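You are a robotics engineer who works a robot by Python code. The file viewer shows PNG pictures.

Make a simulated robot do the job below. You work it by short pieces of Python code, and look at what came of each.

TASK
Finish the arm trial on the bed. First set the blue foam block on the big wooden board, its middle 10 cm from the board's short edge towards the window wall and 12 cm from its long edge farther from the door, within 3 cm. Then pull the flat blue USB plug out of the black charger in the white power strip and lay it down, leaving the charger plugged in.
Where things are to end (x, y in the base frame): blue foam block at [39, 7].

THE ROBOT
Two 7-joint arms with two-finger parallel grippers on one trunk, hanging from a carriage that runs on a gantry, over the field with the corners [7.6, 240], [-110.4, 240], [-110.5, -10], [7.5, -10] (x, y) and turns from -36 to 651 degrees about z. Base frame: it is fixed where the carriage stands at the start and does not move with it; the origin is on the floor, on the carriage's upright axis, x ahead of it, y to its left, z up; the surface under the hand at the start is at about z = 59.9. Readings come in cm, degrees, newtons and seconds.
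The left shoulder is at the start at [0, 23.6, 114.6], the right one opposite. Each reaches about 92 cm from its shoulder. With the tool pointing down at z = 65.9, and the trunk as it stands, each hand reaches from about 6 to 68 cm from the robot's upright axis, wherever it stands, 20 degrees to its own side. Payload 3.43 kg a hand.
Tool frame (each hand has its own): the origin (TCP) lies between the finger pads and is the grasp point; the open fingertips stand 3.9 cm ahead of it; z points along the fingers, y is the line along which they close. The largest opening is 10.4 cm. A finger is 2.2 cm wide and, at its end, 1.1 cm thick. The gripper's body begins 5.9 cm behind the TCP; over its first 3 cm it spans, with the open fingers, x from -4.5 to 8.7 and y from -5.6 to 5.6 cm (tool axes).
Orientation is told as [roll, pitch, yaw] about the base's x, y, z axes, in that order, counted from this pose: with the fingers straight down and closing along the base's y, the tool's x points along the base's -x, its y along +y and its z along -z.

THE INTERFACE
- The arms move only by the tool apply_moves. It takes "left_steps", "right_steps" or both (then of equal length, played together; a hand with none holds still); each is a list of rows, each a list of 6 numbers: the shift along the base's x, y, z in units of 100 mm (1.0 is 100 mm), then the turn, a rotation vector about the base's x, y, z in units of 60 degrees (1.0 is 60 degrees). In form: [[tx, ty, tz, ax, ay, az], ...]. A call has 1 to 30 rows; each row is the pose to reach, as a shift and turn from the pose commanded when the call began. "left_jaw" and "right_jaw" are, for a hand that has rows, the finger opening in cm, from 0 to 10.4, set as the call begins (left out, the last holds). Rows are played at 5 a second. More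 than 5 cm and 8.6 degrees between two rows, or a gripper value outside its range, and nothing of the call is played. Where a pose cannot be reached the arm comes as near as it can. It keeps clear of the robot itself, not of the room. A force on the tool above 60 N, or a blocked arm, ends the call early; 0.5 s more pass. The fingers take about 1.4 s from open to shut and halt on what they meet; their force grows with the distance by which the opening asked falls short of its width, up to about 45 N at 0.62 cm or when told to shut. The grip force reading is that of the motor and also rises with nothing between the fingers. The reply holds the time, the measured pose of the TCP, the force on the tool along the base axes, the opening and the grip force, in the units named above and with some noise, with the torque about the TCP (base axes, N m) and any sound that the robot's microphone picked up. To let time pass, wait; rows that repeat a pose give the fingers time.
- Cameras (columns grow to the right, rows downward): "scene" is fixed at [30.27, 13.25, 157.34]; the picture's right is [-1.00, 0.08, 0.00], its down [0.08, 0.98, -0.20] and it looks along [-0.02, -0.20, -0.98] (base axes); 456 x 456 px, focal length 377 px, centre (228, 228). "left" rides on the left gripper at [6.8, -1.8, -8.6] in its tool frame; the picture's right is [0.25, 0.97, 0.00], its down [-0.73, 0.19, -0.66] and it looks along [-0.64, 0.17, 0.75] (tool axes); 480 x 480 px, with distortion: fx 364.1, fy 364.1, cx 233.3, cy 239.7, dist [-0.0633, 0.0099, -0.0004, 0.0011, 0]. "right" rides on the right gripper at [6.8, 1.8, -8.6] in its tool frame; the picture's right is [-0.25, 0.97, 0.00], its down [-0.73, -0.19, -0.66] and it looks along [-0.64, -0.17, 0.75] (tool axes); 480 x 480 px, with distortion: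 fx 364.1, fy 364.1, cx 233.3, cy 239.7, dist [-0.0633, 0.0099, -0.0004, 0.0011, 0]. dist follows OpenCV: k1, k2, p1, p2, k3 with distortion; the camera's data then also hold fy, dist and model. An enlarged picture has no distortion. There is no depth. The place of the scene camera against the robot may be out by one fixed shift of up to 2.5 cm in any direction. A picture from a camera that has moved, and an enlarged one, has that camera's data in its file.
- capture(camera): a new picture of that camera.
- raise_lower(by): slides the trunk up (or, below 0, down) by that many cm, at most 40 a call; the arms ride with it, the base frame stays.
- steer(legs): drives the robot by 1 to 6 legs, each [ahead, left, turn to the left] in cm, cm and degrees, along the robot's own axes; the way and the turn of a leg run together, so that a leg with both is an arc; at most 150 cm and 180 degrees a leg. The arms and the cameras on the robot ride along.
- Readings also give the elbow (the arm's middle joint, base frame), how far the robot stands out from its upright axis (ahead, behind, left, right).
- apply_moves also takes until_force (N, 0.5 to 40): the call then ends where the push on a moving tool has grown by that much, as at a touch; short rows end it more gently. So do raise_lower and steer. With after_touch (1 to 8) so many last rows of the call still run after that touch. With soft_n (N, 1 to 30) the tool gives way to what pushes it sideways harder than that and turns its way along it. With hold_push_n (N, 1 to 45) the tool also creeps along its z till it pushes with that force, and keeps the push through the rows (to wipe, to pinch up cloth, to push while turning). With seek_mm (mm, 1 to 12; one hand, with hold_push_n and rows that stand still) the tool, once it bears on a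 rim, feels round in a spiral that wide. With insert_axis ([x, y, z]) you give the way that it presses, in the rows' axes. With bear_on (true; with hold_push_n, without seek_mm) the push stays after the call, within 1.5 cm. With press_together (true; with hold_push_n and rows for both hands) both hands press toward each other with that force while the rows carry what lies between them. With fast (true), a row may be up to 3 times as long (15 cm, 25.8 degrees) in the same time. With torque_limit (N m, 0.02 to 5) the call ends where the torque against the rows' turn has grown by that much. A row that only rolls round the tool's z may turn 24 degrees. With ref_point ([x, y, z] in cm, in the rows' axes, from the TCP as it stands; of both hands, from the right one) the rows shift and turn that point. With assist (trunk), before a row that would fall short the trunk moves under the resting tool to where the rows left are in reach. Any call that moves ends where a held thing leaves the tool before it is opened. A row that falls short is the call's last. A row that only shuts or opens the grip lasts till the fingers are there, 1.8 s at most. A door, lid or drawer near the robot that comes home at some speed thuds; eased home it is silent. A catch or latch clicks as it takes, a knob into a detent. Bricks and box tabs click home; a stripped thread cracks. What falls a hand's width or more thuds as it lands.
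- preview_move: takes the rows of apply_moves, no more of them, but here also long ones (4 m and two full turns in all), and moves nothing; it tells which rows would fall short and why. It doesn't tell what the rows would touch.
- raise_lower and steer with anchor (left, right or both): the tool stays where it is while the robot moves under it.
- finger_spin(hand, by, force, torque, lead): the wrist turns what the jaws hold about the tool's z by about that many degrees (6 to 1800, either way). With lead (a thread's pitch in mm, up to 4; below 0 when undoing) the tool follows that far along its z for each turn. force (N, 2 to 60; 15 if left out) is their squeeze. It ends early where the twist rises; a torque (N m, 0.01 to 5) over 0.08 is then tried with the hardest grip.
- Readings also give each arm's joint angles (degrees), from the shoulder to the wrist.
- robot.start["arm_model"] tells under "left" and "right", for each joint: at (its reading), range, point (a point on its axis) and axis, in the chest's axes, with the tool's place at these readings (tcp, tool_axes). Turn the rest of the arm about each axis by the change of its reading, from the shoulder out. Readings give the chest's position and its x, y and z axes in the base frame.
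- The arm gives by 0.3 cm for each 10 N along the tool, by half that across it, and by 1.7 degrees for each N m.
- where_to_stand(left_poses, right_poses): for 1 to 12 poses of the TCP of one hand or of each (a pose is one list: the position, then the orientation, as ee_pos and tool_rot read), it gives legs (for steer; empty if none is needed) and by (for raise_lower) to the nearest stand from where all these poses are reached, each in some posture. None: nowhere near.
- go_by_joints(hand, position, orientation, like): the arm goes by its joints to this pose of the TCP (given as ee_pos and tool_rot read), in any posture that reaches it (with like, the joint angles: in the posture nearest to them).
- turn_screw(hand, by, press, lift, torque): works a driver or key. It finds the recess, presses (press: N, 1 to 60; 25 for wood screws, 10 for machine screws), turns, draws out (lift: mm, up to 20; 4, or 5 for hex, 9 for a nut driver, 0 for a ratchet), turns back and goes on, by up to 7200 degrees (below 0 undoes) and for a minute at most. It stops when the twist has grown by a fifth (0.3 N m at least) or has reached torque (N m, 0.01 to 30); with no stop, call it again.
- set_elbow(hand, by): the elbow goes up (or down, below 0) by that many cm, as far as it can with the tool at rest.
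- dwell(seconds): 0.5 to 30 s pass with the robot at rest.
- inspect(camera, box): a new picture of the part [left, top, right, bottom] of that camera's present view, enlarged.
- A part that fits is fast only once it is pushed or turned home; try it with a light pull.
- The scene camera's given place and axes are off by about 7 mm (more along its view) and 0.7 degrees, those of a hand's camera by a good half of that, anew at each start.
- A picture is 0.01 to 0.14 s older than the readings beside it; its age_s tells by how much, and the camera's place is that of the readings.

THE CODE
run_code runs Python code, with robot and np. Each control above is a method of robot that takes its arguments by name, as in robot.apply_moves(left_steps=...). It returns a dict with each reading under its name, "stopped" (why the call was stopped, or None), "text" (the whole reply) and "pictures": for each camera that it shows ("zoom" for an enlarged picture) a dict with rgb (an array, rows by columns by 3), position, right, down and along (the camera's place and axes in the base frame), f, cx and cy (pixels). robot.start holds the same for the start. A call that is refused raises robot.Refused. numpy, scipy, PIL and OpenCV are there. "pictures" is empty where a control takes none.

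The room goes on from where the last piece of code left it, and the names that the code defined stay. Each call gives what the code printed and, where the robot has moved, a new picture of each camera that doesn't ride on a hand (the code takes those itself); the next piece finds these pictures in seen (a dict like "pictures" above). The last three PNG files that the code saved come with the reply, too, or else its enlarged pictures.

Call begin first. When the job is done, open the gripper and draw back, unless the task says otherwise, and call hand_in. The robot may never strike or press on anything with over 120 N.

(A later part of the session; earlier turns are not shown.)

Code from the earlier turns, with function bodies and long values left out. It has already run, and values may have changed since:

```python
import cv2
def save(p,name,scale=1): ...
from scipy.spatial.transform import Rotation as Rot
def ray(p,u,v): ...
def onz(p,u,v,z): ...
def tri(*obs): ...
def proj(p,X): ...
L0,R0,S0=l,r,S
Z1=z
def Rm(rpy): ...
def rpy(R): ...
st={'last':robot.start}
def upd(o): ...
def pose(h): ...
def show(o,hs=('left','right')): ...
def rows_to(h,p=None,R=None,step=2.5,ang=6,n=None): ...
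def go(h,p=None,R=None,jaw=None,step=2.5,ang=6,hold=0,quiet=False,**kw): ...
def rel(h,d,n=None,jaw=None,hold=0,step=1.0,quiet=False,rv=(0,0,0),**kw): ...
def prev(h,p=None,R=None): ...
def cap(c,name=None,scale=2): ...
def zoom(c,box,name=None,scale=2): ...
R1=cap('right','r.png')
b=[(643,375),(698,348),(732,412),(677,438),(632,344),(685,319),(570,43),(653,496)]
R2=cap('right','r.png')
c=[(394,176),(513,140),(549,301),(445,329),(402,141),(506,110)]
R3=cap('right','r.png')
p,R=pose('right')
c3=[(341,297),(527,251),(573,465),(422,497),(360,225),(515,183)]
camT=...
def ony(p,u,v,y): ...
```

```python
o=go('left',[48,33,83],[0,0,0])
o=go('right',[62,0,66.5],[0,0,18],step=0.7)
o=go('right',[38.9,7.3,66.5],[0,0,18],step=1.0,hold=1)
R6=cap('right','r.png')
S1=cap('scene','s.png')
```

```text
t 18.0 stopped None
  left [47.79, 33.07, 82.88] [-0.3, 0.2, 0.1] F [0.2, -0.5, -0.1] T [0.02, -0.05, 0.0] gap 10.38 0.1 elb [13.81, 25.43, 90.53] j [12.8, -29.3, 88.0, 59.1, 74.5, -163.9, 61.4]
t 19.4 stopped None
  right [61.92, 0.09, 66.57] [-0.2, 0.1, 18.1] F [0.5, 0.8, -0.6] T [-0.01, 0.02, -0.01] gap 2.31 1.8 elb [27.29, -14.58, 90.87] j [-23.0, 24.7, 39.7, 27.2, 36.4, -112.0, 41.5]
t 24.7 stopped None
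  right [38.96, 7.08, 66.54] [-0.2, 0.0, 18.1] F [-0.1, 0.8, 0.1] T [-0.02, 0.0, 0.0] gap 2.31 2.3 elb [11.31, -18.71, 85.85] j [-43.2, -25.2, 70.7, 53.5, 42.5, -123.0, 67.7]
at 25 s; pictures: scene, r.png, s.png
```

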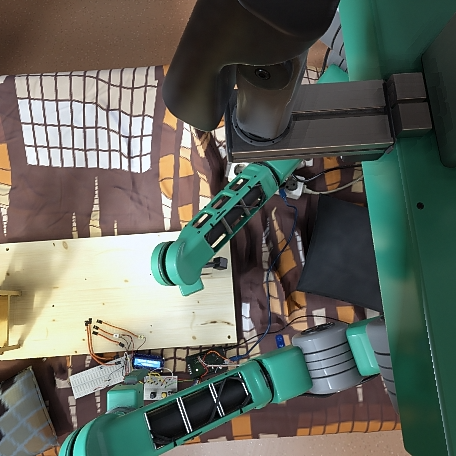

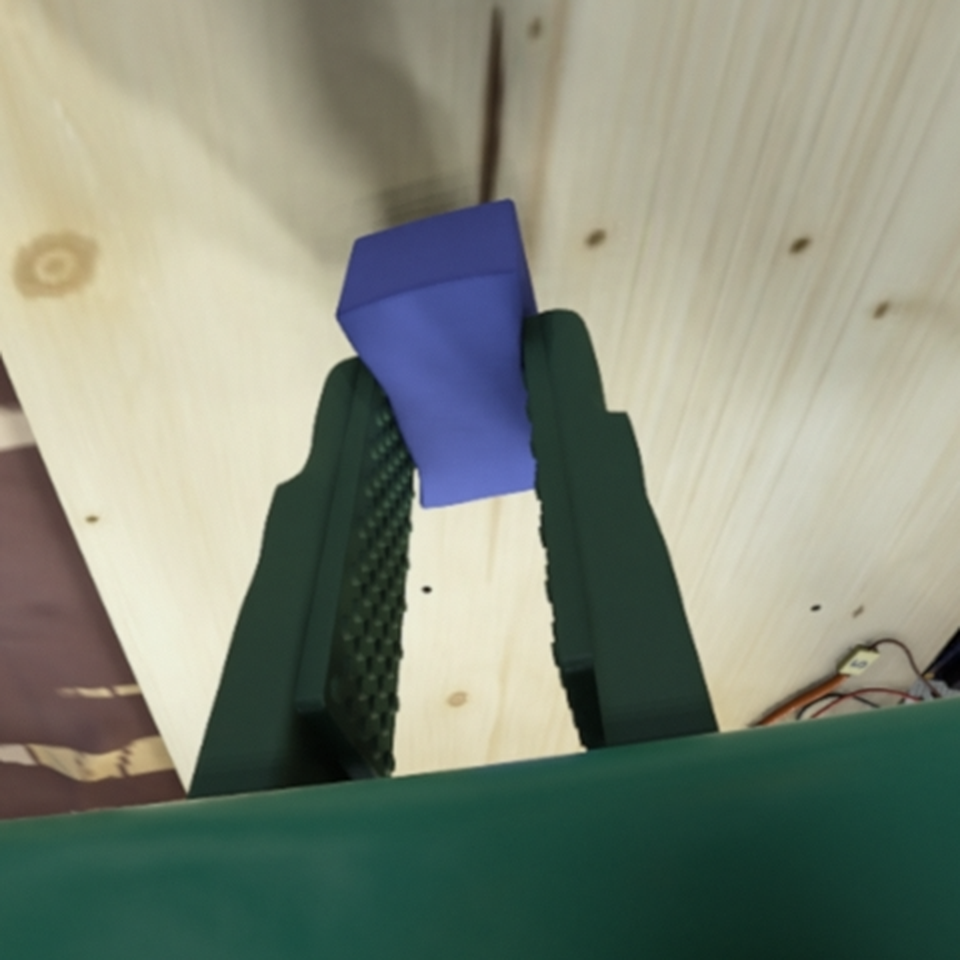

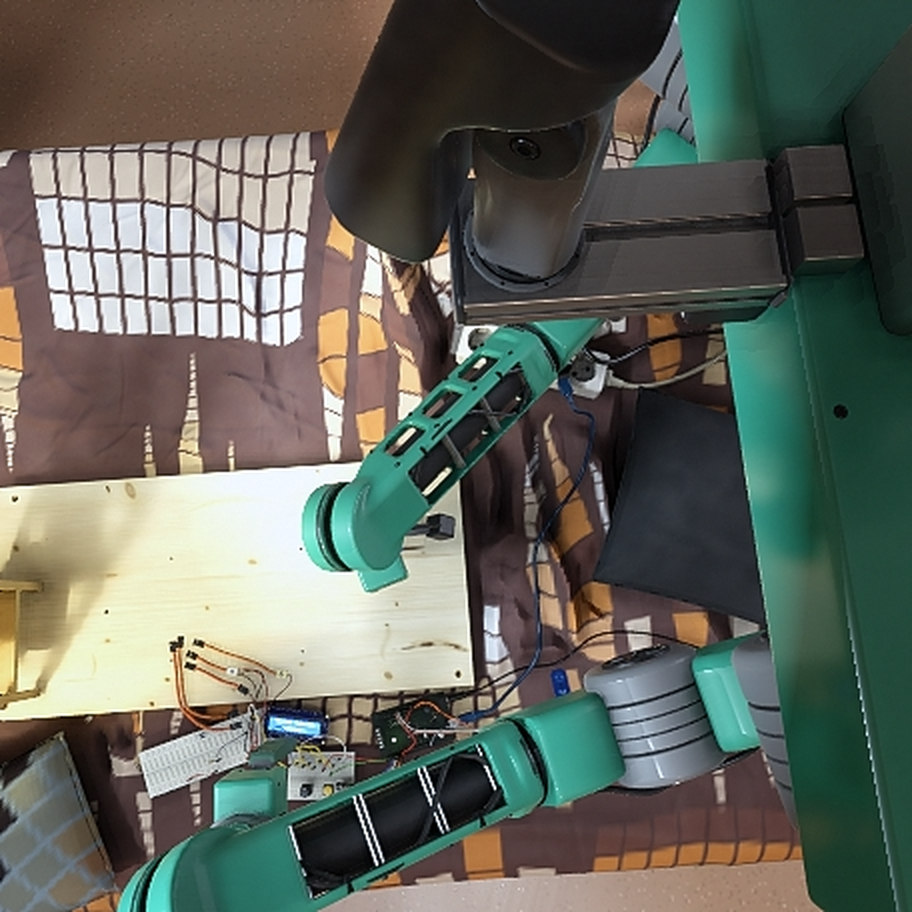

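```python
o=go('right',[38.9,7.3,64.45],[0,0,18],step=0.4,until_force=3,hold=1)
R7=cap('right','r0.png')
o=rel('right',[0,0,0],n=1,jaw=3.4,hold=3)
o=rel('right',[0,0,0],n=1,jaw=6,hold=3)
o=rel('right',[0,0,8],step=1.5)
R8=cap('right','r.png')
```

```text
t 26.3 stopped None
  right [38.95, 7.61, 64.38] [0.3, 0.0, 17.7] F [0.2, 1.3, 0.4] T [-0.03, -0.02, 0.0] gap 2.31 2.3 elb [11.75, -18.33, 85.35] j [-43.4, -24.1, 68.0, 52.7, 40.6, -119.0, 66.1]
t 27.7 stopped None
  right [38.94, 7.59, 64.37] [0.3, 0.0, 17.7] F [-0.8, 0.6, 0.3] T [0.0, 0.03, 0.01] gap 3.43 0.0 elb [11.45, -18.54, 85.46] j [-43.3, -24.1, 68.0, 52.8, 40.5, -119.0, 66.0]
t 29.3 stopped None
  right [38.94, 7.58, 64.37] [0.3, 0.0, 17.7] F [0.4, 0.0, 0.6] T [0.01, 0.0, -0.01] gap 6.05 0.0 elb [11.45, -18.54, 85.46] j [-43.3, -24.1, 68.0, 52.8, 40.5, -119.0, 66.0]
t 30.9 stopped None
  right [38.93, 7.64, 72.38] [0.3, -0.1, 17.7] F [0.1, 0.2, -0.1] T [-0.03, -0.01, -0.01] gap 6.05 0.0 elb [11.82, -18.39, 87.57] j [-43.5, -26.5, 78.4, 53.5, 49.4, -133.3, 75.0]
at 31 s; pictures: scene, r0.png, r.png
```

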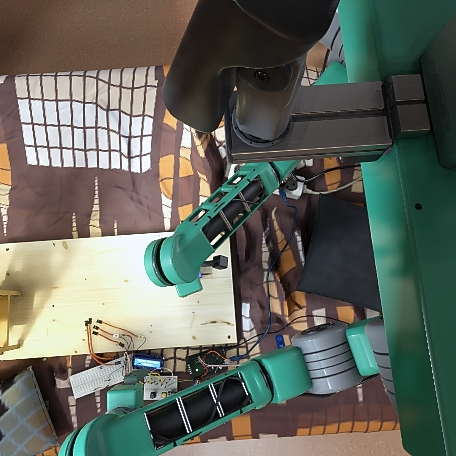

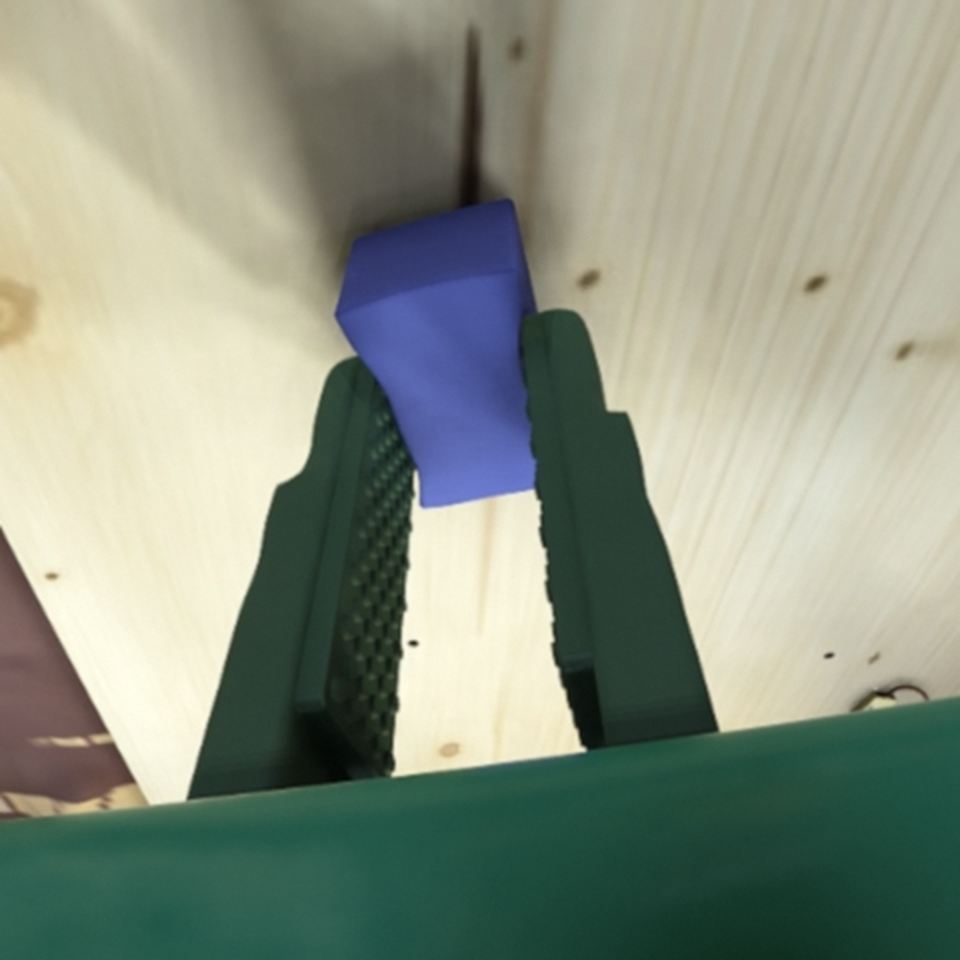

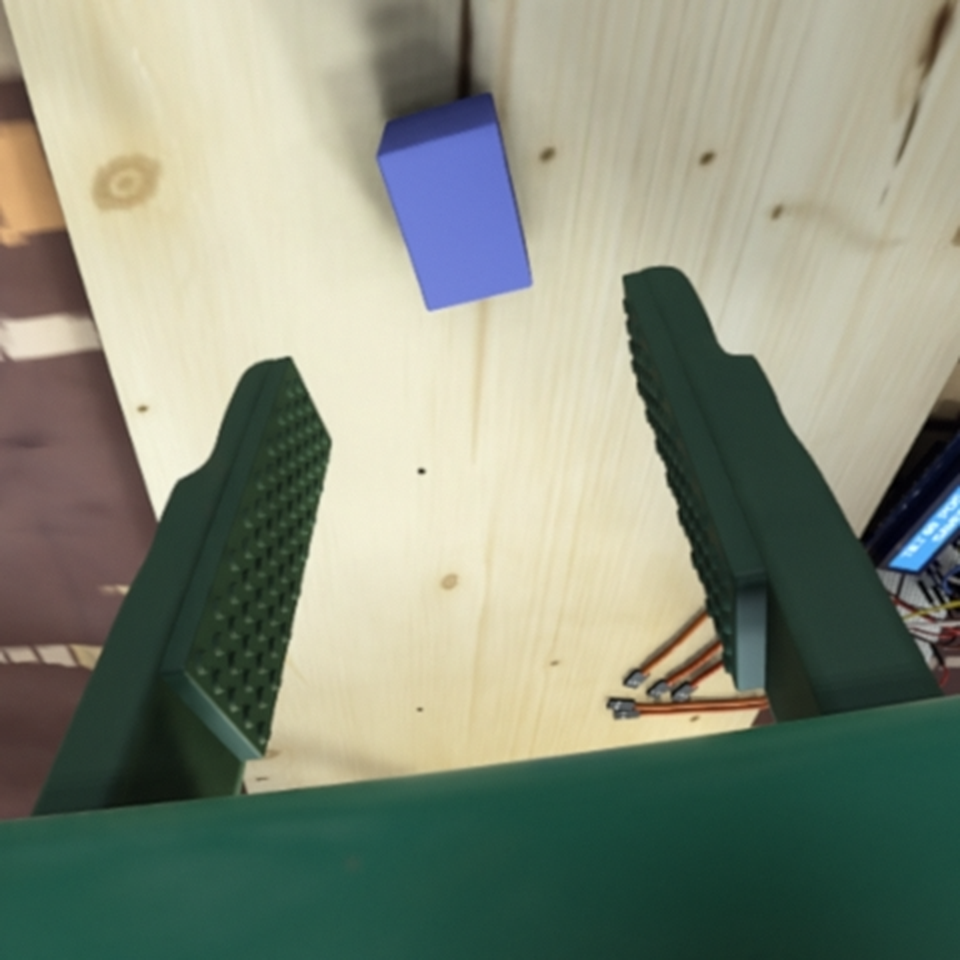

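```python
Q=np.array([onz(R8,w[0]/2,w[1]/2,62.8) for w in [(378,157),(498,122),(532,286),(428,311)]]);print('block',Q.mean(0))
print('edge',onz(R8,9/2,0,60),onz(R8,160/2,520/2,60))
off=np.array([0.3,2.5,0])
for nm,(u,v),z_ in [('chg',(520,365),67),('plug',(560,483),65),('sock1',(215,295),62),('sock4',(640,400),62),('bplug',(355,325),64)]:
    print(nm,onz(Z1,u/2,v/2,z_)+off)
o=go('right',[42,-8,80],[0,0,0],jaw=8)
o=upd(robot.steer(legs=[[-28,0,0]])); show(o); print(o['robot x, y, heading'],o['stands out'])
R9=cap('right','r.png')
S2=cap('scene','s.png')
```

```text
block [39.08  7.57 62.8 ]
edge [34.78 -4.03 60.  ] [53. -4. 60.]
chg [ 15.55 -14.34  67.  ]
plug [ 14.41 -11.11  65.  ]
sock1 [ 24.25 -19.15  62.  ]
sock4 [ 11.03 -14.52  62.  ]
bplug [ 20.08 -17.07  64.  ]
t 33.0 stopped None
  right [42.1, -8.05, 79.83] [0.2, -0.2, 0.0] F [0.9, -0.2, -1.2] T [-0.01, 0.04, -0.02] gap 8.07 0.1 elb [9.49, -22.1, 88.81] j [-23.3, -43.9, 93.0, 66.3, 65.4, -154.2, 88.6]
t 35.3 stopped None
  left [20.73, 33.03, 82.95] [-0.2, 0.2, 0.1] F [0.1, -0.2, 1.1] T [0.01, -0.03, 0.01] gap 10.38 0.0 elb [-13.36, 25.36, 89.9] j [12.8, -30.3, 92.8, 55.6, 75.5, -165.0, 62.6]
  right [15.02, -8.12, 79.93] [0.1, -0.2, 0.1] F [-0.3, 0.3, 0.5] T [0.04, 0.02, 0.01] gap 8.07 0.1 elb [-17.86, -22.31, 88.37] j [-23.4, -43.8, 93.0, 66.2, 65.3, -154.3, 88.6]
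[-20.73, -0.24, 0.0] [48.0, 19.2, 39.6, 35.7]
at 35 s; pictures: scene, r.png, s.png
```

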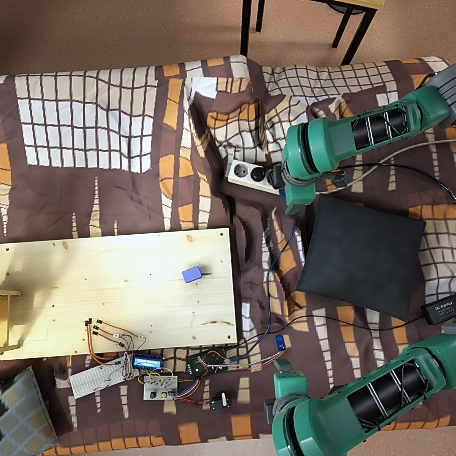

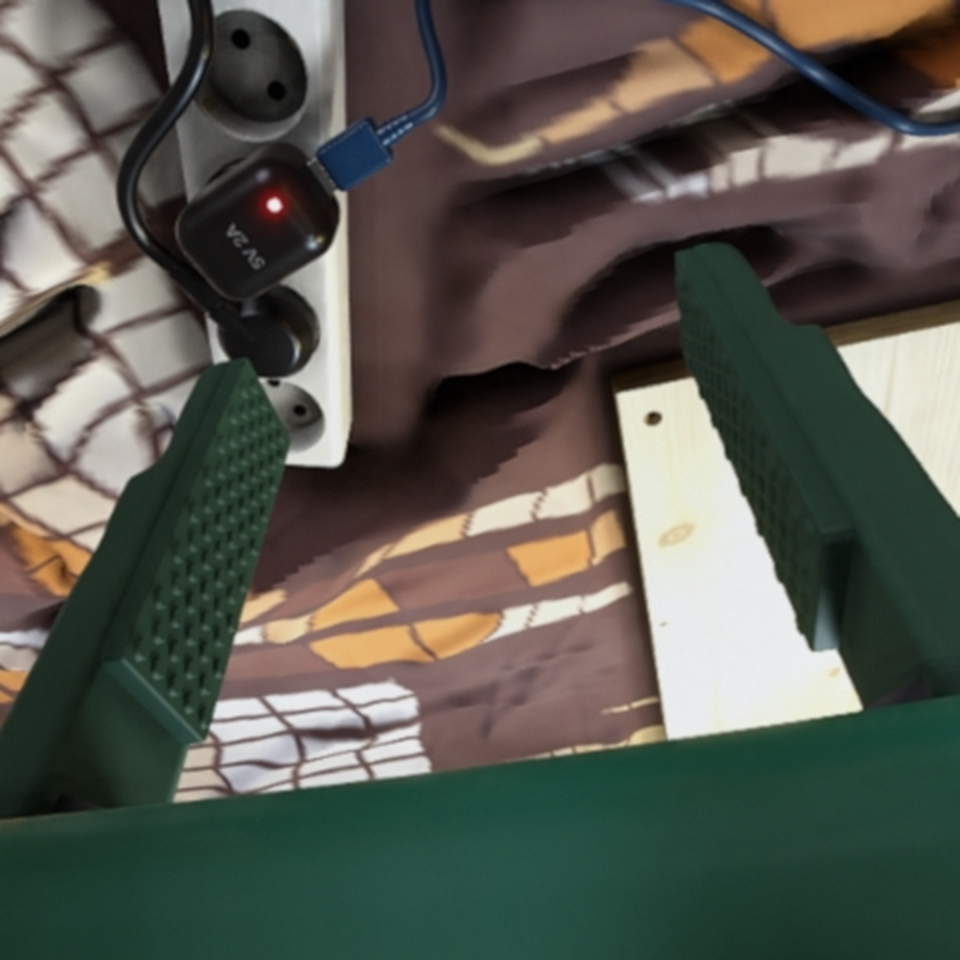

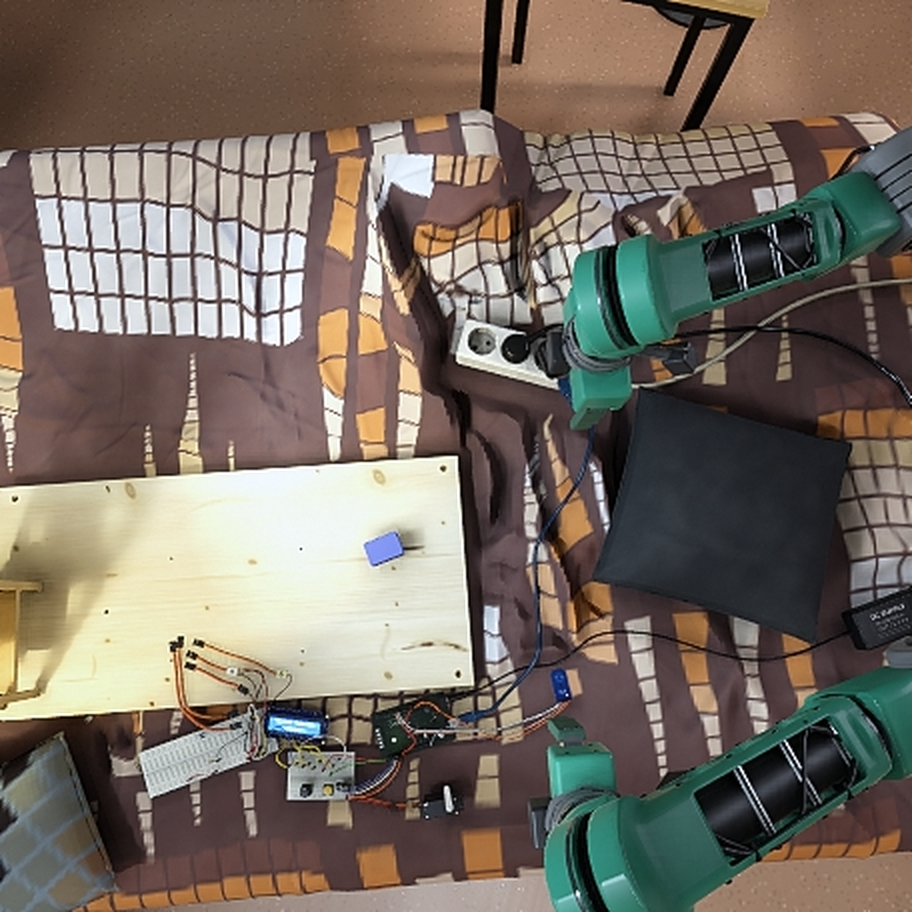

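```python
def zat(c,X,w,name,full=None):
    p=full if full is not None else cap(c)
    u,v=proj(p,X); N=p['rgb'].shape[0]
    u=np.clip(u,w/2,N-w/2); v=np.clip(v,w/2,N-w/2)
    return zoom(c,[u-w/2,v-w/2,u+w/2,v+w/2],name)
Xc=np.array([15.2,-13.2,65.5])
A1=zat('right',Xc,180,'a1.png')
prev('right',[10,-20,77],[0,0,0])
o=go('right',[12,-19,78],[0,0,0],jaw=10.4,hold=3)
A2f=cap('right')
A2=zat('right',Xc,200,'a2.png')
prev('right',[7,-8,76],[0,0,-15])
o=go('right',[8,-8,76],[0,0,-15],hold=1)
A3f=cap('right')
A3=zat('right',Xc,200,'a3.png')
```

```text
every row is in reach
t 36.9 stopped None
  right [12.03, -19.09, 77.95] [0.1, -0.2, 0.1] F [0.7, 0.4, -0.2] T [-0.04, 0.02, 0.03] gap 10.4 0.0 elb [-23.38, -23.81, 86.4] j [-7.8, -56.4, 85.7, 86.5, 66.6, -155.6, 74.3]
every row is in reach
t 38.6 stopped None
  right [8.13, -7.81, 76.15] [-0.2, 0.0, -15.2] F [0.0, -0.4, -0.8] T [-0.01, 0.02, 0.01] gap 10.4 0.2 elb [-23.89, -25.03, 86.47] j [-28.5, -60.2, 88.0, 84.6, 60.0, -147.9, 103.8]
at 39 s; pictures: scene, a1.png, a2.png, a3.png
```

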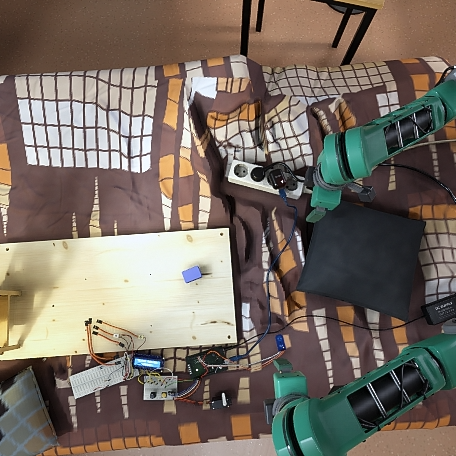

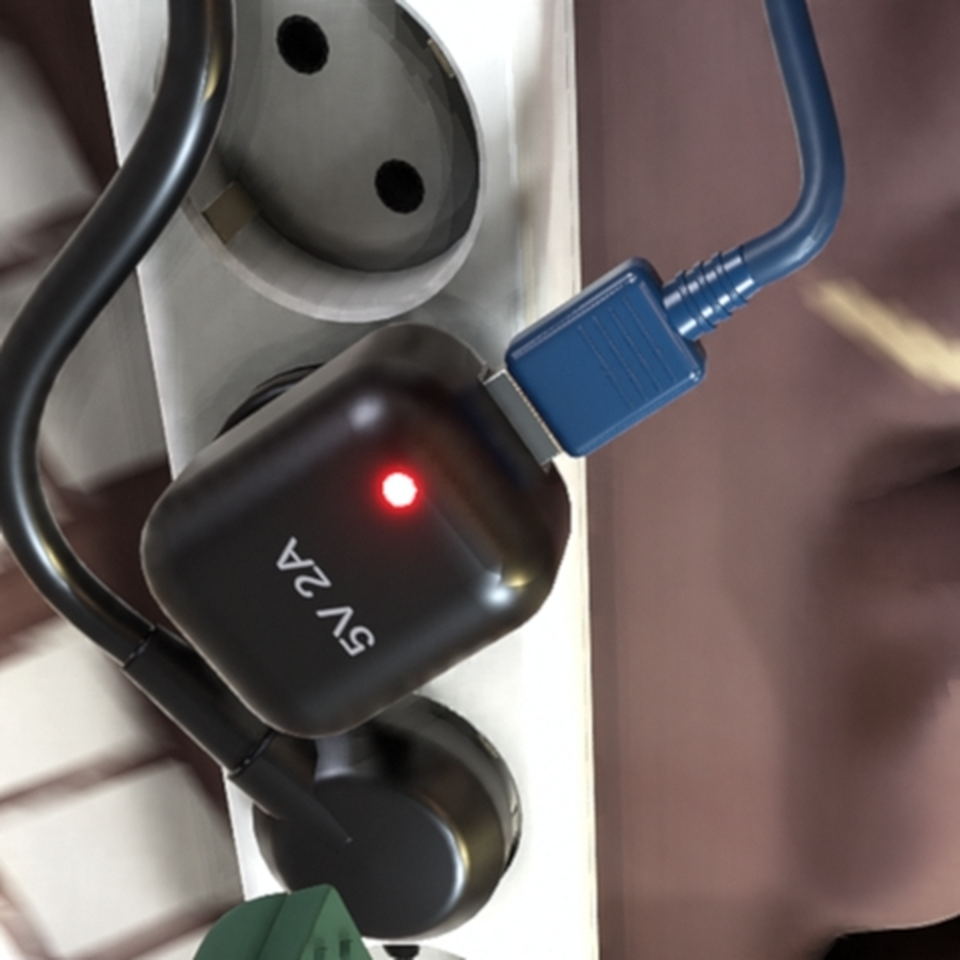

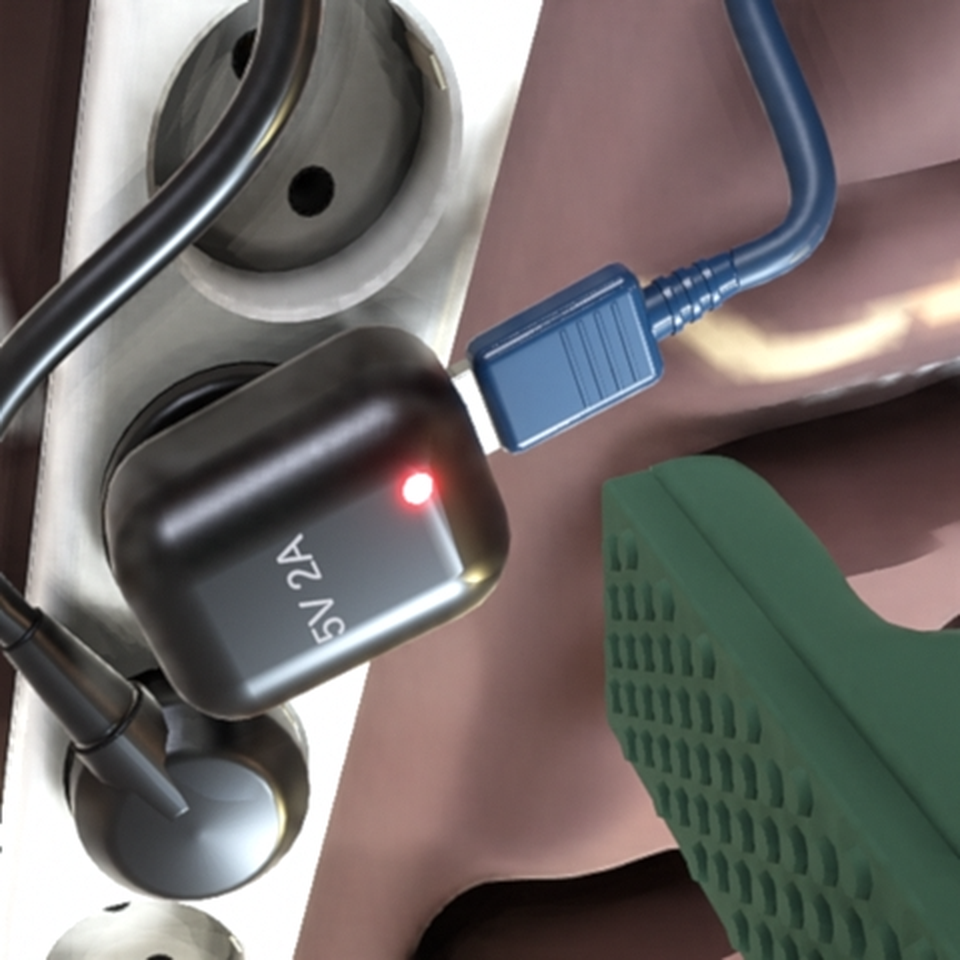

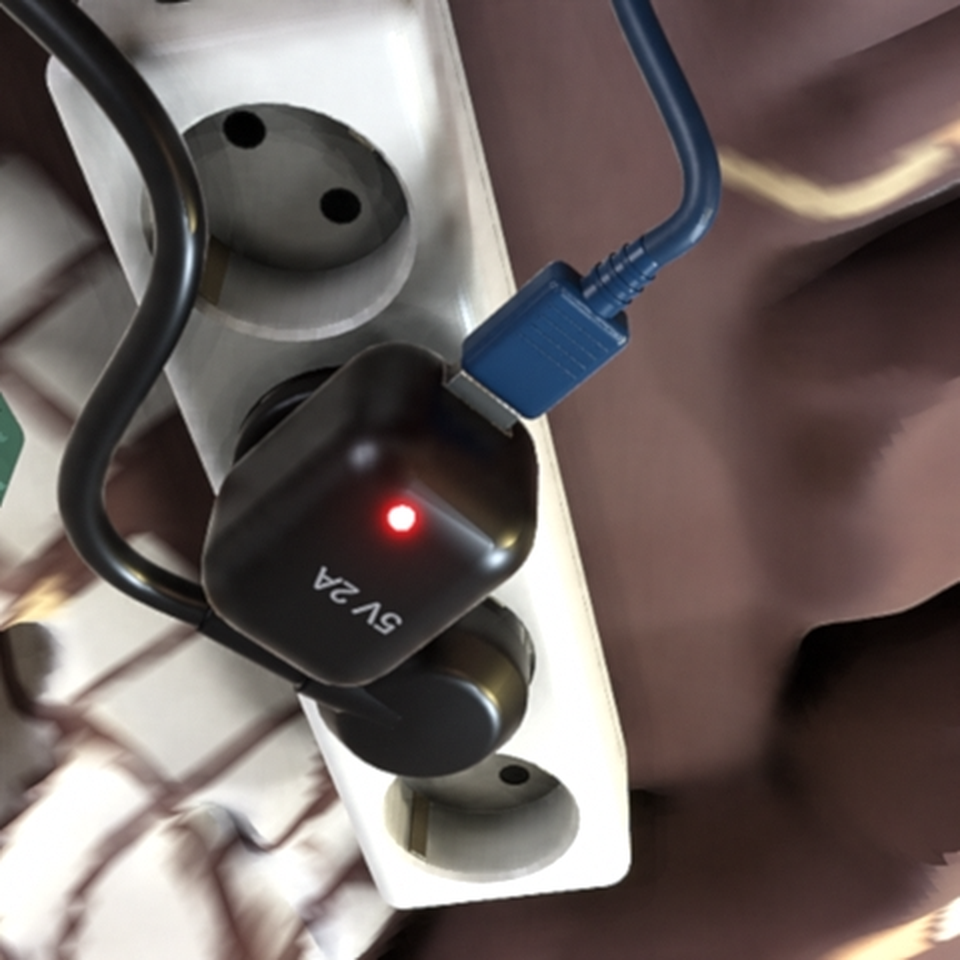

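```python
def T(*obs): return tri(*[(p,u/2,v/2) for p,u,v in obs])
pts={
'led':[(399,490),(418,488),(401,517)],
'A apex':[(275,565),(276,557),(316,588)],
'5 corner':[(372,643),(342,634),(400,627)],
'plug top front -x':[(511,358),(474,363),(465,363)],
'plug top front +x':[(575,453),(514,447),(533,416)],
'plug top rear +x':[(702,377),(660,376),(626,341)],
'plug top rear -x':[(638,275),(627,280),(555,280)],
'relief end':[(748,267),(733,272),(648,256)],
'hole':[(400,186),(311,191),(340,205)],
'bplug apex':[(350,840),(186,812),(400,716)],
'bplug ring':[(138,647),(22,630),(203,618)],
}
W={}
for k,v in pts.items():
    X,e=T(*[(p,*q) for p,q in zip((A1,A2,A3),v)]);W[k]=X;print(k,X,e)
print('earth clip',T((A1,222,240),(A3,215,305)))
Z3=zoom('scene',[240,148,316,224],'z3.png')
save(A2f,'a2f.png',2);save(A3f,'a3f.png',2)
```

```text
led [ 14.47 -14.01  66.52] [0.08, 0.02, 0.07]
A apex [ 14.93 -15.82  66.57] [0.06, 0.05, 0.05]
5 corner [ 16.14 -15.12  66.63] [0.09, 0.03, 0.08]
plug top front -x [ 14.01 -12.79  64.22] [0.08, 0.01, 0.07]
plug top front +x [ 15.23 -12.37  64.37] [0.07, 0.04, 0.05]
plug top rear +x [ 14.74 -10.5   64.39] [0.08, 0.02, 0.07]
plug top rear -x [ 13.43 -10.9   64.28] [0.09, 0.02, 0.1]
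relief end [13.7  -9.58 64.27] [0.08, 0.03, 0.08]
hole [ 12.34 -14.23  60.98] [0.08, 0.01, 0.08]
bplug apex [ 19.67 -17.6   64.49] [0.07, 0.01, 0.08]
bplug ring [ 16.32 -19.38  64.07] [0.12, 0.05, 0.1]
earth clip (array([ 12.11, -16.23,  62.63]), [0.06, 0.06])
at 39 s; pictures: z3.png, a2f.png, a3f.png
```

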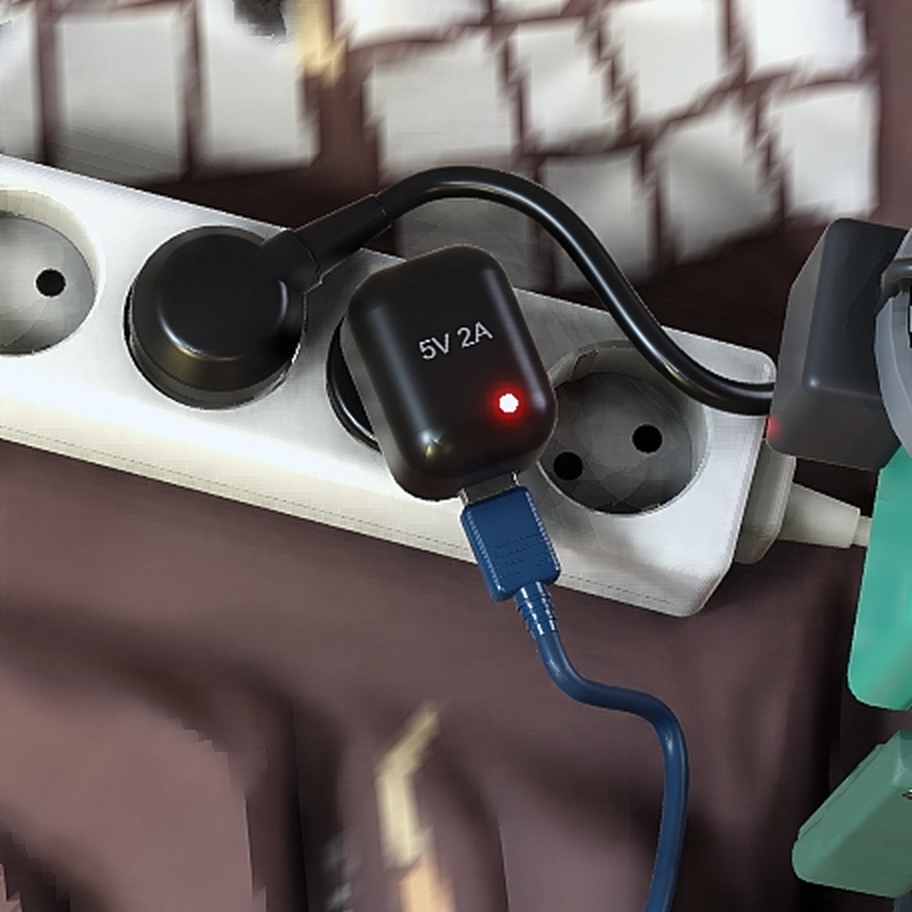

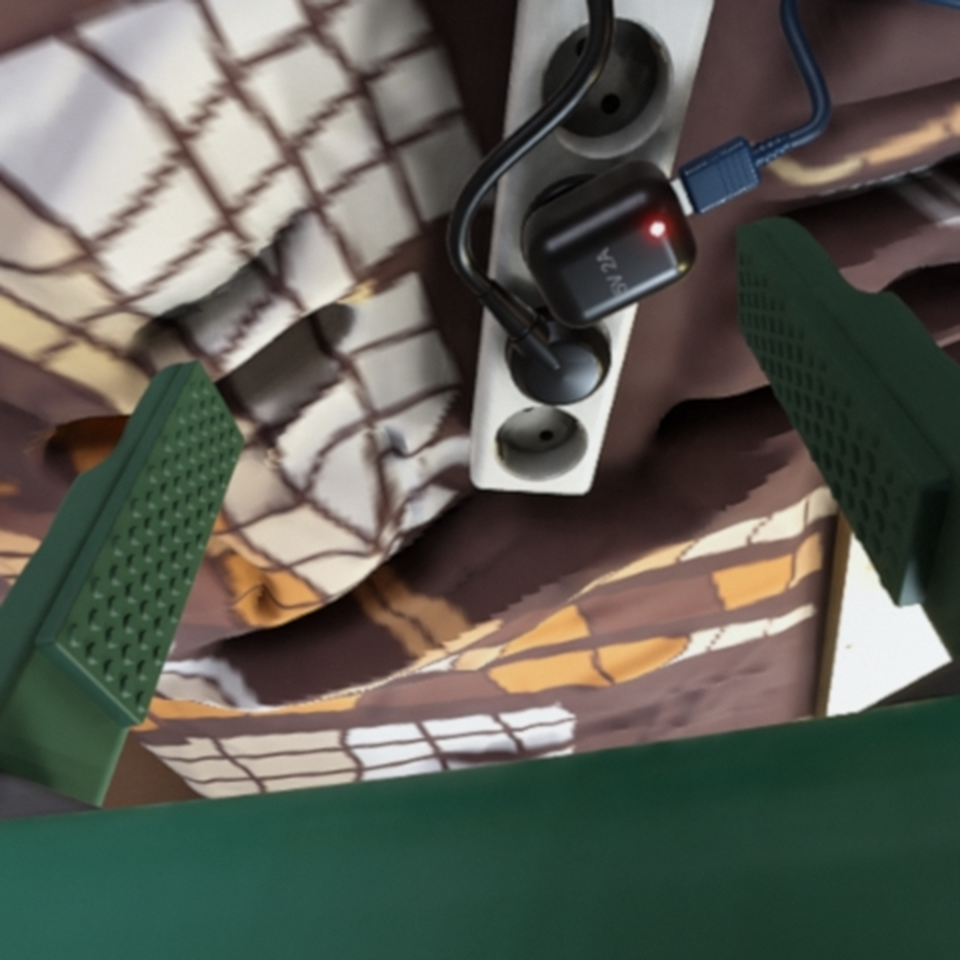

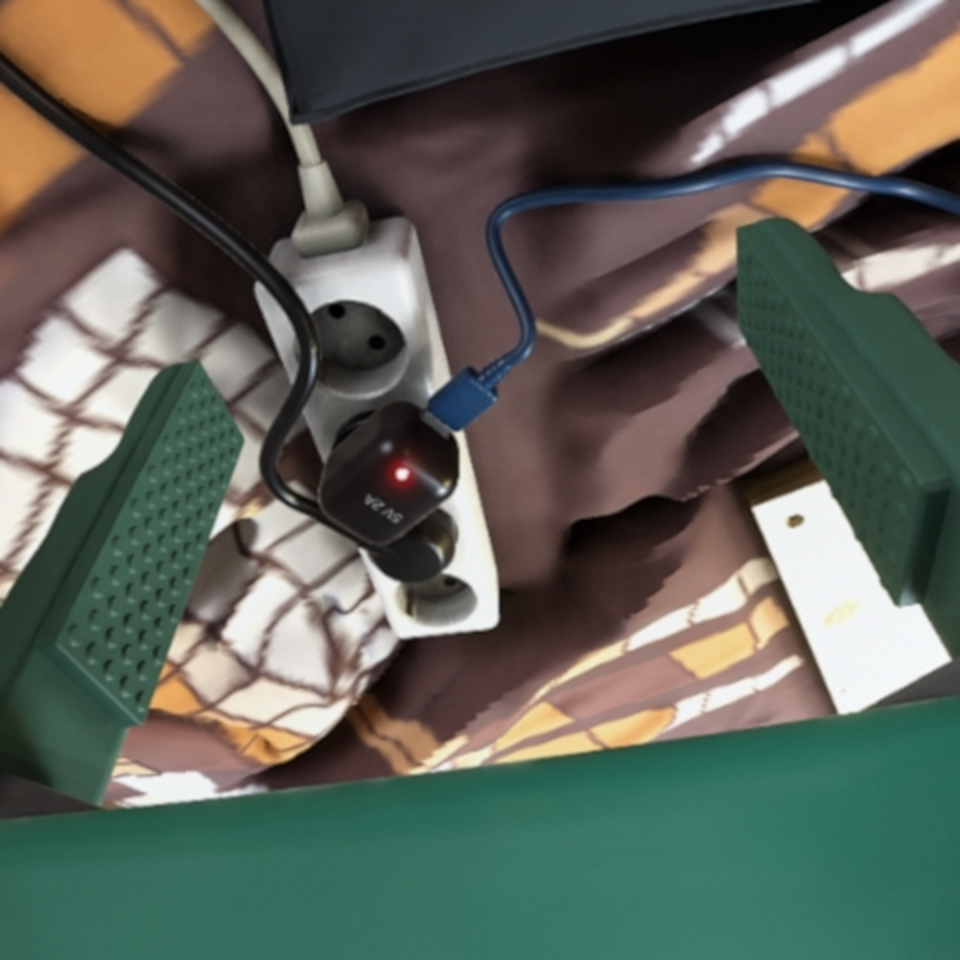

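```python
th=np.radians(106); U=np.array([np.cos(th),np.sin(th),0]); Sd=np.array([np.sin(th),-np.cos(th),0]); DN=np.array([0,0,-1.])
def Rtilt(out,t):
    t=np.radians(t); z=DN*np.cos(t)-out*np.sin(t); x=out*np.cos(t)+DN*np.sin(t); y=np.cross(z,x); return np.c_[x,y,z]
def tipz(g): return 3.85-(10.4-g)*0.19
PL=np.array([14.35,-11.65,64.0]); CH=PL-3.45*U; CH[2]=65
RL=Rtilt(U,30); RR=Rtilt(-U,30)
pL=PL+0.05*U+np.array([0,0,-0.4])-RL[:,2]*tipz(1.5)
pR=CH+0.2*U+np.array([0,0,-0.2])-RR[:,2]*tipz(3.1)
print(CH,pL,rpy(RL),pR,rpy(RR))
AM=robot.start['arm_model']
def fk(h,q,chest,yaw=0,allp=False):
    m=AM[h]; R=np.eye(3); t=np.zeros(3); P=[]
    for i in range(7):
        a=np.array(m['axis'][i]);a/=np.linalg.norm(a);p=np.array(m['point'][i])
        P.append(R@p+t)
        Ri=Rot.from_rotvec(a*np.radians(q[i]-m['at'][i])).as_matrix()
        t=R@(p-Ri@p)+t; R=R@Ri
    C=Rot.from_euler('z',yaw,degrees=True).as_matrix()
    pos=C@(R@np.array(m['tcp'])+t)+chest; Rt=C@R@np.array(m['tool_axes']).T
    if allp: return pos,Rt,[C@x+chest for x in P]
    return pos,Rt
from scipy.optimize import least_squares
def ik(h,p,R,chest,yaw=0,q0=None,w=0.003):
    rg=np.array(AM[h]['range']); q0=np.clip(np.array(q0 if q0 is not None else st['last'][h+'_joint angles']),rg[:,0]+.1,rg[:,1]-.1)
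    def f(q):
        a,b=fk(h,q,chest,yaw); return np.r_[a-p,Rot.from_matrix(b@R.T).as_rotvec()*30,w*(q-q0)]
    s=least_squares(f,q0,bounds=(rg[:,0],rg[:,1])); return s.x,np.linalg.norm(f(s.x)[:6])
o=st['last']; ch=np.array(o['chest position']); print(ch,fk('right',o['right_joint angles'],ch)[0],o['right_ee_pos'])
for c_ in [ch,ch+[0,-9,0],ch+[-8,-9,0]]:
    for h,p,R in(('left',pL,RL),('right',pR,RR)):
        q,e=ik(h,p,R,c_); print(c_,h,q.round(0),round(e,2),fk(h,q,c_,0,True)[2][3],fk(h,q,c_,0,True)[2][5])
print(robot.where_to_stand(left_poses=[list(np.r_[pL,rpy(RL)]),list(np.r_[pL+5*U,rpy(RL)]),list(np.r_[pL-8*RL[:,2],rpy(RL)])],right_poses=[list(np.r_[pR,rpy(RR)]),list(np.r_[pR-8*RR[:,2],rpy(RR)])])['text'])
```

```text
[ 15.3  -14.97  65.  ] [ 14.04 -10.56  65.47] [ -0. -30. -74.] [ 15.59 -15.96  66.93] [  0. -30. 106.]
[-20.99  -0.03 107.39] [ 8.02 -7.91 76.24] [8.13, -7.81, 76.15]
[-20.99  -0.03 107.39] left [-37. -34.  63.  70.  45. -90. -12.] 0.0 [-19.24  22.26  81.65] [11.09 -0.25 84.05]
[-20.99  -0.03 107.39] right [   4.  -26.   48.   83.   91. -149.  -39.] 0.01 [-18.7  -23.78  79.31] [ 18.55 -26.26  85.5 ]
[-20.99  -9.03 107.39] left [-25. -43.  62.  81.  51. -95. -21.] 0.0 [-23.19  15.58  81.51] [11.09 -0.25 84.05]
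[-20.99  -9.03 107.39] right [  -9.  -27.   51.   80.   81. -134.  -39.] 0.0 [-18.38 -32.2   79.76] [ 18.55 -26.26  85.5 ]
[-28.99  -9.03 107.39] left [-20. -27.  61.  65.  54. -97. -24.] 0.0 [-24.34  12.84  81.71] [11.09 -0.25 84.05]
[-28.99  -9.03 107.39] right [  -8.   -9.   46.   65.   80. -133.  -42.] 0.01 [-18.68 -31.24  80.83] [ 18.55 -26.26  85.5 ]
legs: [[0.0, -7.5, 0.0]]
by: 0.0
at 39 s; pictures: scene
```

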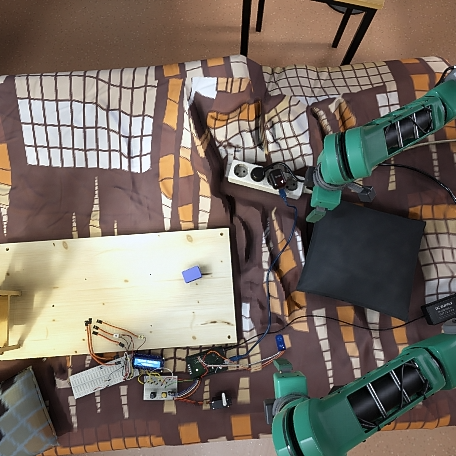

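```python
import copy
# scene camera offset from hand-camera points
def shifted(p,d):
    q=dict(p); q['position']=np.array(p['position'])+d; return q
obs=[(Z3,508,403,W['led']),(Z3,568,466,W['hole']),(S2,384,548,np.array([39.08,7.57,62.8])),(S2,301,549,np.array([49.8,6.3,59.9]))]
for p,u,v,X in obs: print(X-onz(p,u/2,v/2,X[2]))
off=np.array([0.3,2.4,0]); S2s=shifted(S2,off)
print('case corner',T((A3f,298,118),(S2s,638,390)))
def stereo(pa,pb,zr=(55,72),pts=None,win=9):
    ga=cv2.cvtColor(pa['rgb'],cv2.COLOR_RGB2GRAY).astype(np.float32); gb=cv2.cvtColor(pb['rgb'],cv2.COLOR_RGB2GRAY).astype(np.float32)
def projN(p,X):
    d=X-p['position']; x=(d@p['right'])/(d@p['along']); y=(d@p['down'])/(d@p['along'])
    if p.get('dist') is not None:
        k1,k2,p1,p2,k3=p['dist'];r2=x*x+y*y;f=1+k1*r2+k2*r2*r2
        x,y=x*f+2*p1*x*y+p2*(r2+2*x*x),y*f+p1*(r2+2*y*y)+2*p2*x*y
    return (p['cx']+p['f']*x-0.5).astype(np.float32),(p['cy']+p.get('fy',p['f'])*y-0.5).astype(np.float32)
def ortho(p,z,xr=(0,35),yr=(-38,10),res=0.1):
    xs=np.arange(xr[1],xr[0],-res); ys=np.arange(yr[0],yr[1],res); X,Y=np.meshgrid(xs,ys)
    u,v=projN(p,np.stack([X,Y,np.full_like(X,z)],-1)); return cv2.remap(p['rgb'],u,v,cv2.INTER_LINEAR)
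def sweep(pa,pb,zs,k=25):
    sc=[]
    for z in zs:
        a=ortho(pa,z).astype(np.float32).mean(2); b=ortho(pb,z).astype(np.float32).mean(2)
        a=cv2.GaussianBlur(a,(0,0),1.2); b=cv2.GaussianBlur(b,(0,0),1.2)
        B=lambda x: cv2.blur(x,(k,k))
        ma,mb=B(a),B(b); sc.append((B(a*b)-ma*mb)/np.sqrt((B(a*a)-ma**2+10)*(B(b*b)-mb**2+10)))
    sc=np.array(sc); return zs[sc.argmax(0)],sc.max(0)
zs=np.arange(55,68,0.2)
for pa,pb in ((A2f,S2s),(A3f,S2s),(R9,A3f)):
    H,C=sweep(pa,pb,zs)
    print('      '+' '.join('%5d'%x for x in range(30,2,-3)))
    for y in range(-34,8,3):
        print('%4d: '%y+' '.join(('%5.1f'%H[int((y+38)*10),int((35-x)*10)] if C[int((y+38)*10),int((35-x)*10)]>0.85 else '    .') for x in range(30,2,-3)))
```

```text
[0.39 2.22 0.  ]
[0.41 2.23 0.  ]
[0.47 2.78 0.  ]
[ 0.28  2.51 -0.  ]
case corner (array([  4.38, -11.13,  62.3 ]), [0.36, 0.36])
         30    27    24    21    18    15    12     9     6     3
 -34:     .     .     .     .     .  65.8     .     .     .     .
 -31:     .  64.4     .     .     .     .     .     .     .     .
 -28:     .  64.0     .     .     .     .  58.0     .  58.2     .
 -25:  60.6     .     .  60.2     .  62.2     .     .  60.0     .
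 -22:     .     .     .     .  60.0  60.2     .     .     .     .
 -19:     .     .     .     .     .     .     .     .     .     .
 -16:     .  61.0     .     .     .     .     .     .     .     .
 -13:     .  59.0     .  63.6     .     .     .     .     .     .
 -10:  64.0  59.4     .     .     .     .     .     .     .     .
  -7:     .     .     .     .  60.0     .     .     .     .     .
  -4:     .     .     .     .     .  60.4  60.4     .     .     .
  -1:     .     .     .     .     .     .     .     .     .     .
   2:     .     .     .     .     .     .     .     .     .     .
   5:     .     .     .     .     .     .     .     .     .     .
         30    27    24    21    18    15    12     9     6     3
 -34:     .     .     .     .     .     .     .     .     .     .
 -31:     .     .     .     .     .     .     .     .     .     .
 -28:     .     .     .     .     .     .     .     .  58.0     .
 -25:  60.6     .     .     .  60.4     .     .     .     .     .
 -22:     .     .     .     .     .     .     .     .     .     .
 -19:     .     .     .     .     .     .     .     .     .     .
 -16:     .  59.2  58.8  63.2     .     .     .     .     .     .
 -13:     .  59.0  58.6     .     .     .     .     .     .     .
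 -10:  63.6  59.4  60.0     .  59.2     .     .     .     .     .
  -7:     .     .  59.6  61.2  60.2     .     .     .     .     .
  -4:  60.2     .     .     .     .  60.4  61.4     .     .     .
  -1:     .     .     .     .     .     .  61.4     .     .     .
   2:     .     .     .     .     .  59.8  61.2     .     .     .
   5:     .     .     .  59.4  60.0  59.6  56.6     .     .     .
         30    27    24    21    18    15    12     9     6     3
 -34:     .     .     .     .     .     .     .     .     .     .
 -31:     .  64.2  63.6     .     .     .     .     .     .     .
 -28:     .     .  60.4  61.2     .     .     .     .     .     .
 -25:     .     .     .  59.4  60.2     .     .     .     .     .
 -22:     .     .     .     .     .     .     .     .     .     .
 -19:  57.8  61.4     .     .     .     .     .  60.4     .     .
 -16:  58.4  59.8  61.4  62.8     .     .     .     .     .     .
 -13:  63.0  58.8  56.2  65.4  65.4  64.6  62.4     .     .     .
 -10:  62.0  59.4  59.4  60.6  59.2     .  64.0     .     .     .
  -7:  61.0  56.6  60.0  60.8  59.8  59.8     .     .     .     .
  -4:  60.4     .  58.8  59.2  59.2  60.2  59.8     .     .     .
  -1:     .  65.8     .     .     .     .     .     .     .     .
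   2:     .     .     .     .     .     .     .     .     .     .
   5:     .     .     .  59.2  59.8     .     .     .     .     .
at 39 s; pictures: none, as the robot has not moved
```

```python
o=upd(robot.steer(legs=[[-2,-8,0]])); show(o); print(o['robot x, y, heading'])
hR=pR-8*RR[:,2]; print(hR)
prev('right',hR+[0,0,2],RR)
hL=pL-9*RL[:,2]+3*U; print(hL)
prev('left',hL+[0,6,4],RL)
```

```text
t 40.0 stopped None
  left [18.74, 25.22, 82.97] [-0.2, 0.2, 0.2] F [0.4, -0.6, -0.7] T [-0.03, 0.0, -0.04] gap 10.38 0.0 elb [-15.46, 17.76, 89.85] j [12.8, -31.0, 95.9, 53.2, 75.5, -165.0, 62.5]
  right [6.04, -15.6, 76.14] [-0.2, 0.0, -15.1] F [-0.2, -0.2, 0.3] T [0.02, -0.03, 0.03] gap 10.4 0.1 elb [-25.89, -32.93, 86.75] j [-28.5, -60.3, 88.0, 84.7, 60.0, -147.9, 103.7]
[-23.09, -8.01, 0.3]
[ 16.69 -19.8   73.86]
every row is in reach
[11.97 -3.35 73.26]
every row is in reach
at 40 s; pictures: scene
```

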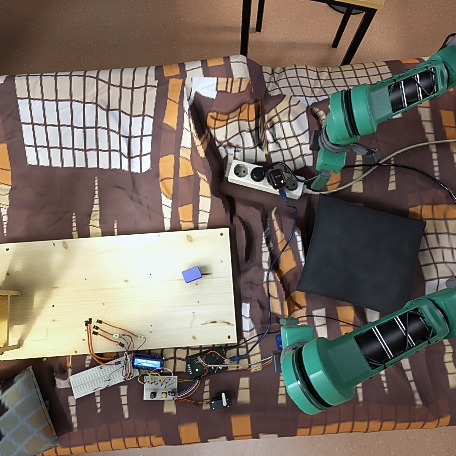

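```python
o=go('right',hR+[0,0,2],RR,jaw=6,hold=1)
o=go('left',hL+[0,6,4],RL,jaw=5,hold=1)
B1f=cap('right','r.png'); C1f=cap('left','l.png')
```

```text
t 44.8 stopped None
  right [16.7, -19.84, 75.92] [0.0, -29.9, 105.9] F [-0.5, 0.5, 0.3] T [0.0, 0.05, 0.0] gap 5.94 0.1 elb [-16.57, -31.0, 84.15] j [-1.6, -26.0, 66.2, 71.3, 99.0, -155.6, -24.3]
t 48.2 stopped None
  left [11.99, 2.76, 77.31] [-0.1, -30.0, -73.8] F [-0.5, -1.0, 0.7] T [-0.03, -0.01, 0.0] gap 4.96 0.1 elb [-26.18, 16.46, 82.28] j [-5.3, -43.4, 58.7, 101.1, 75.0, -129.3, -12.3]
at 48 s; pictures: scene, r.png, l.png
```

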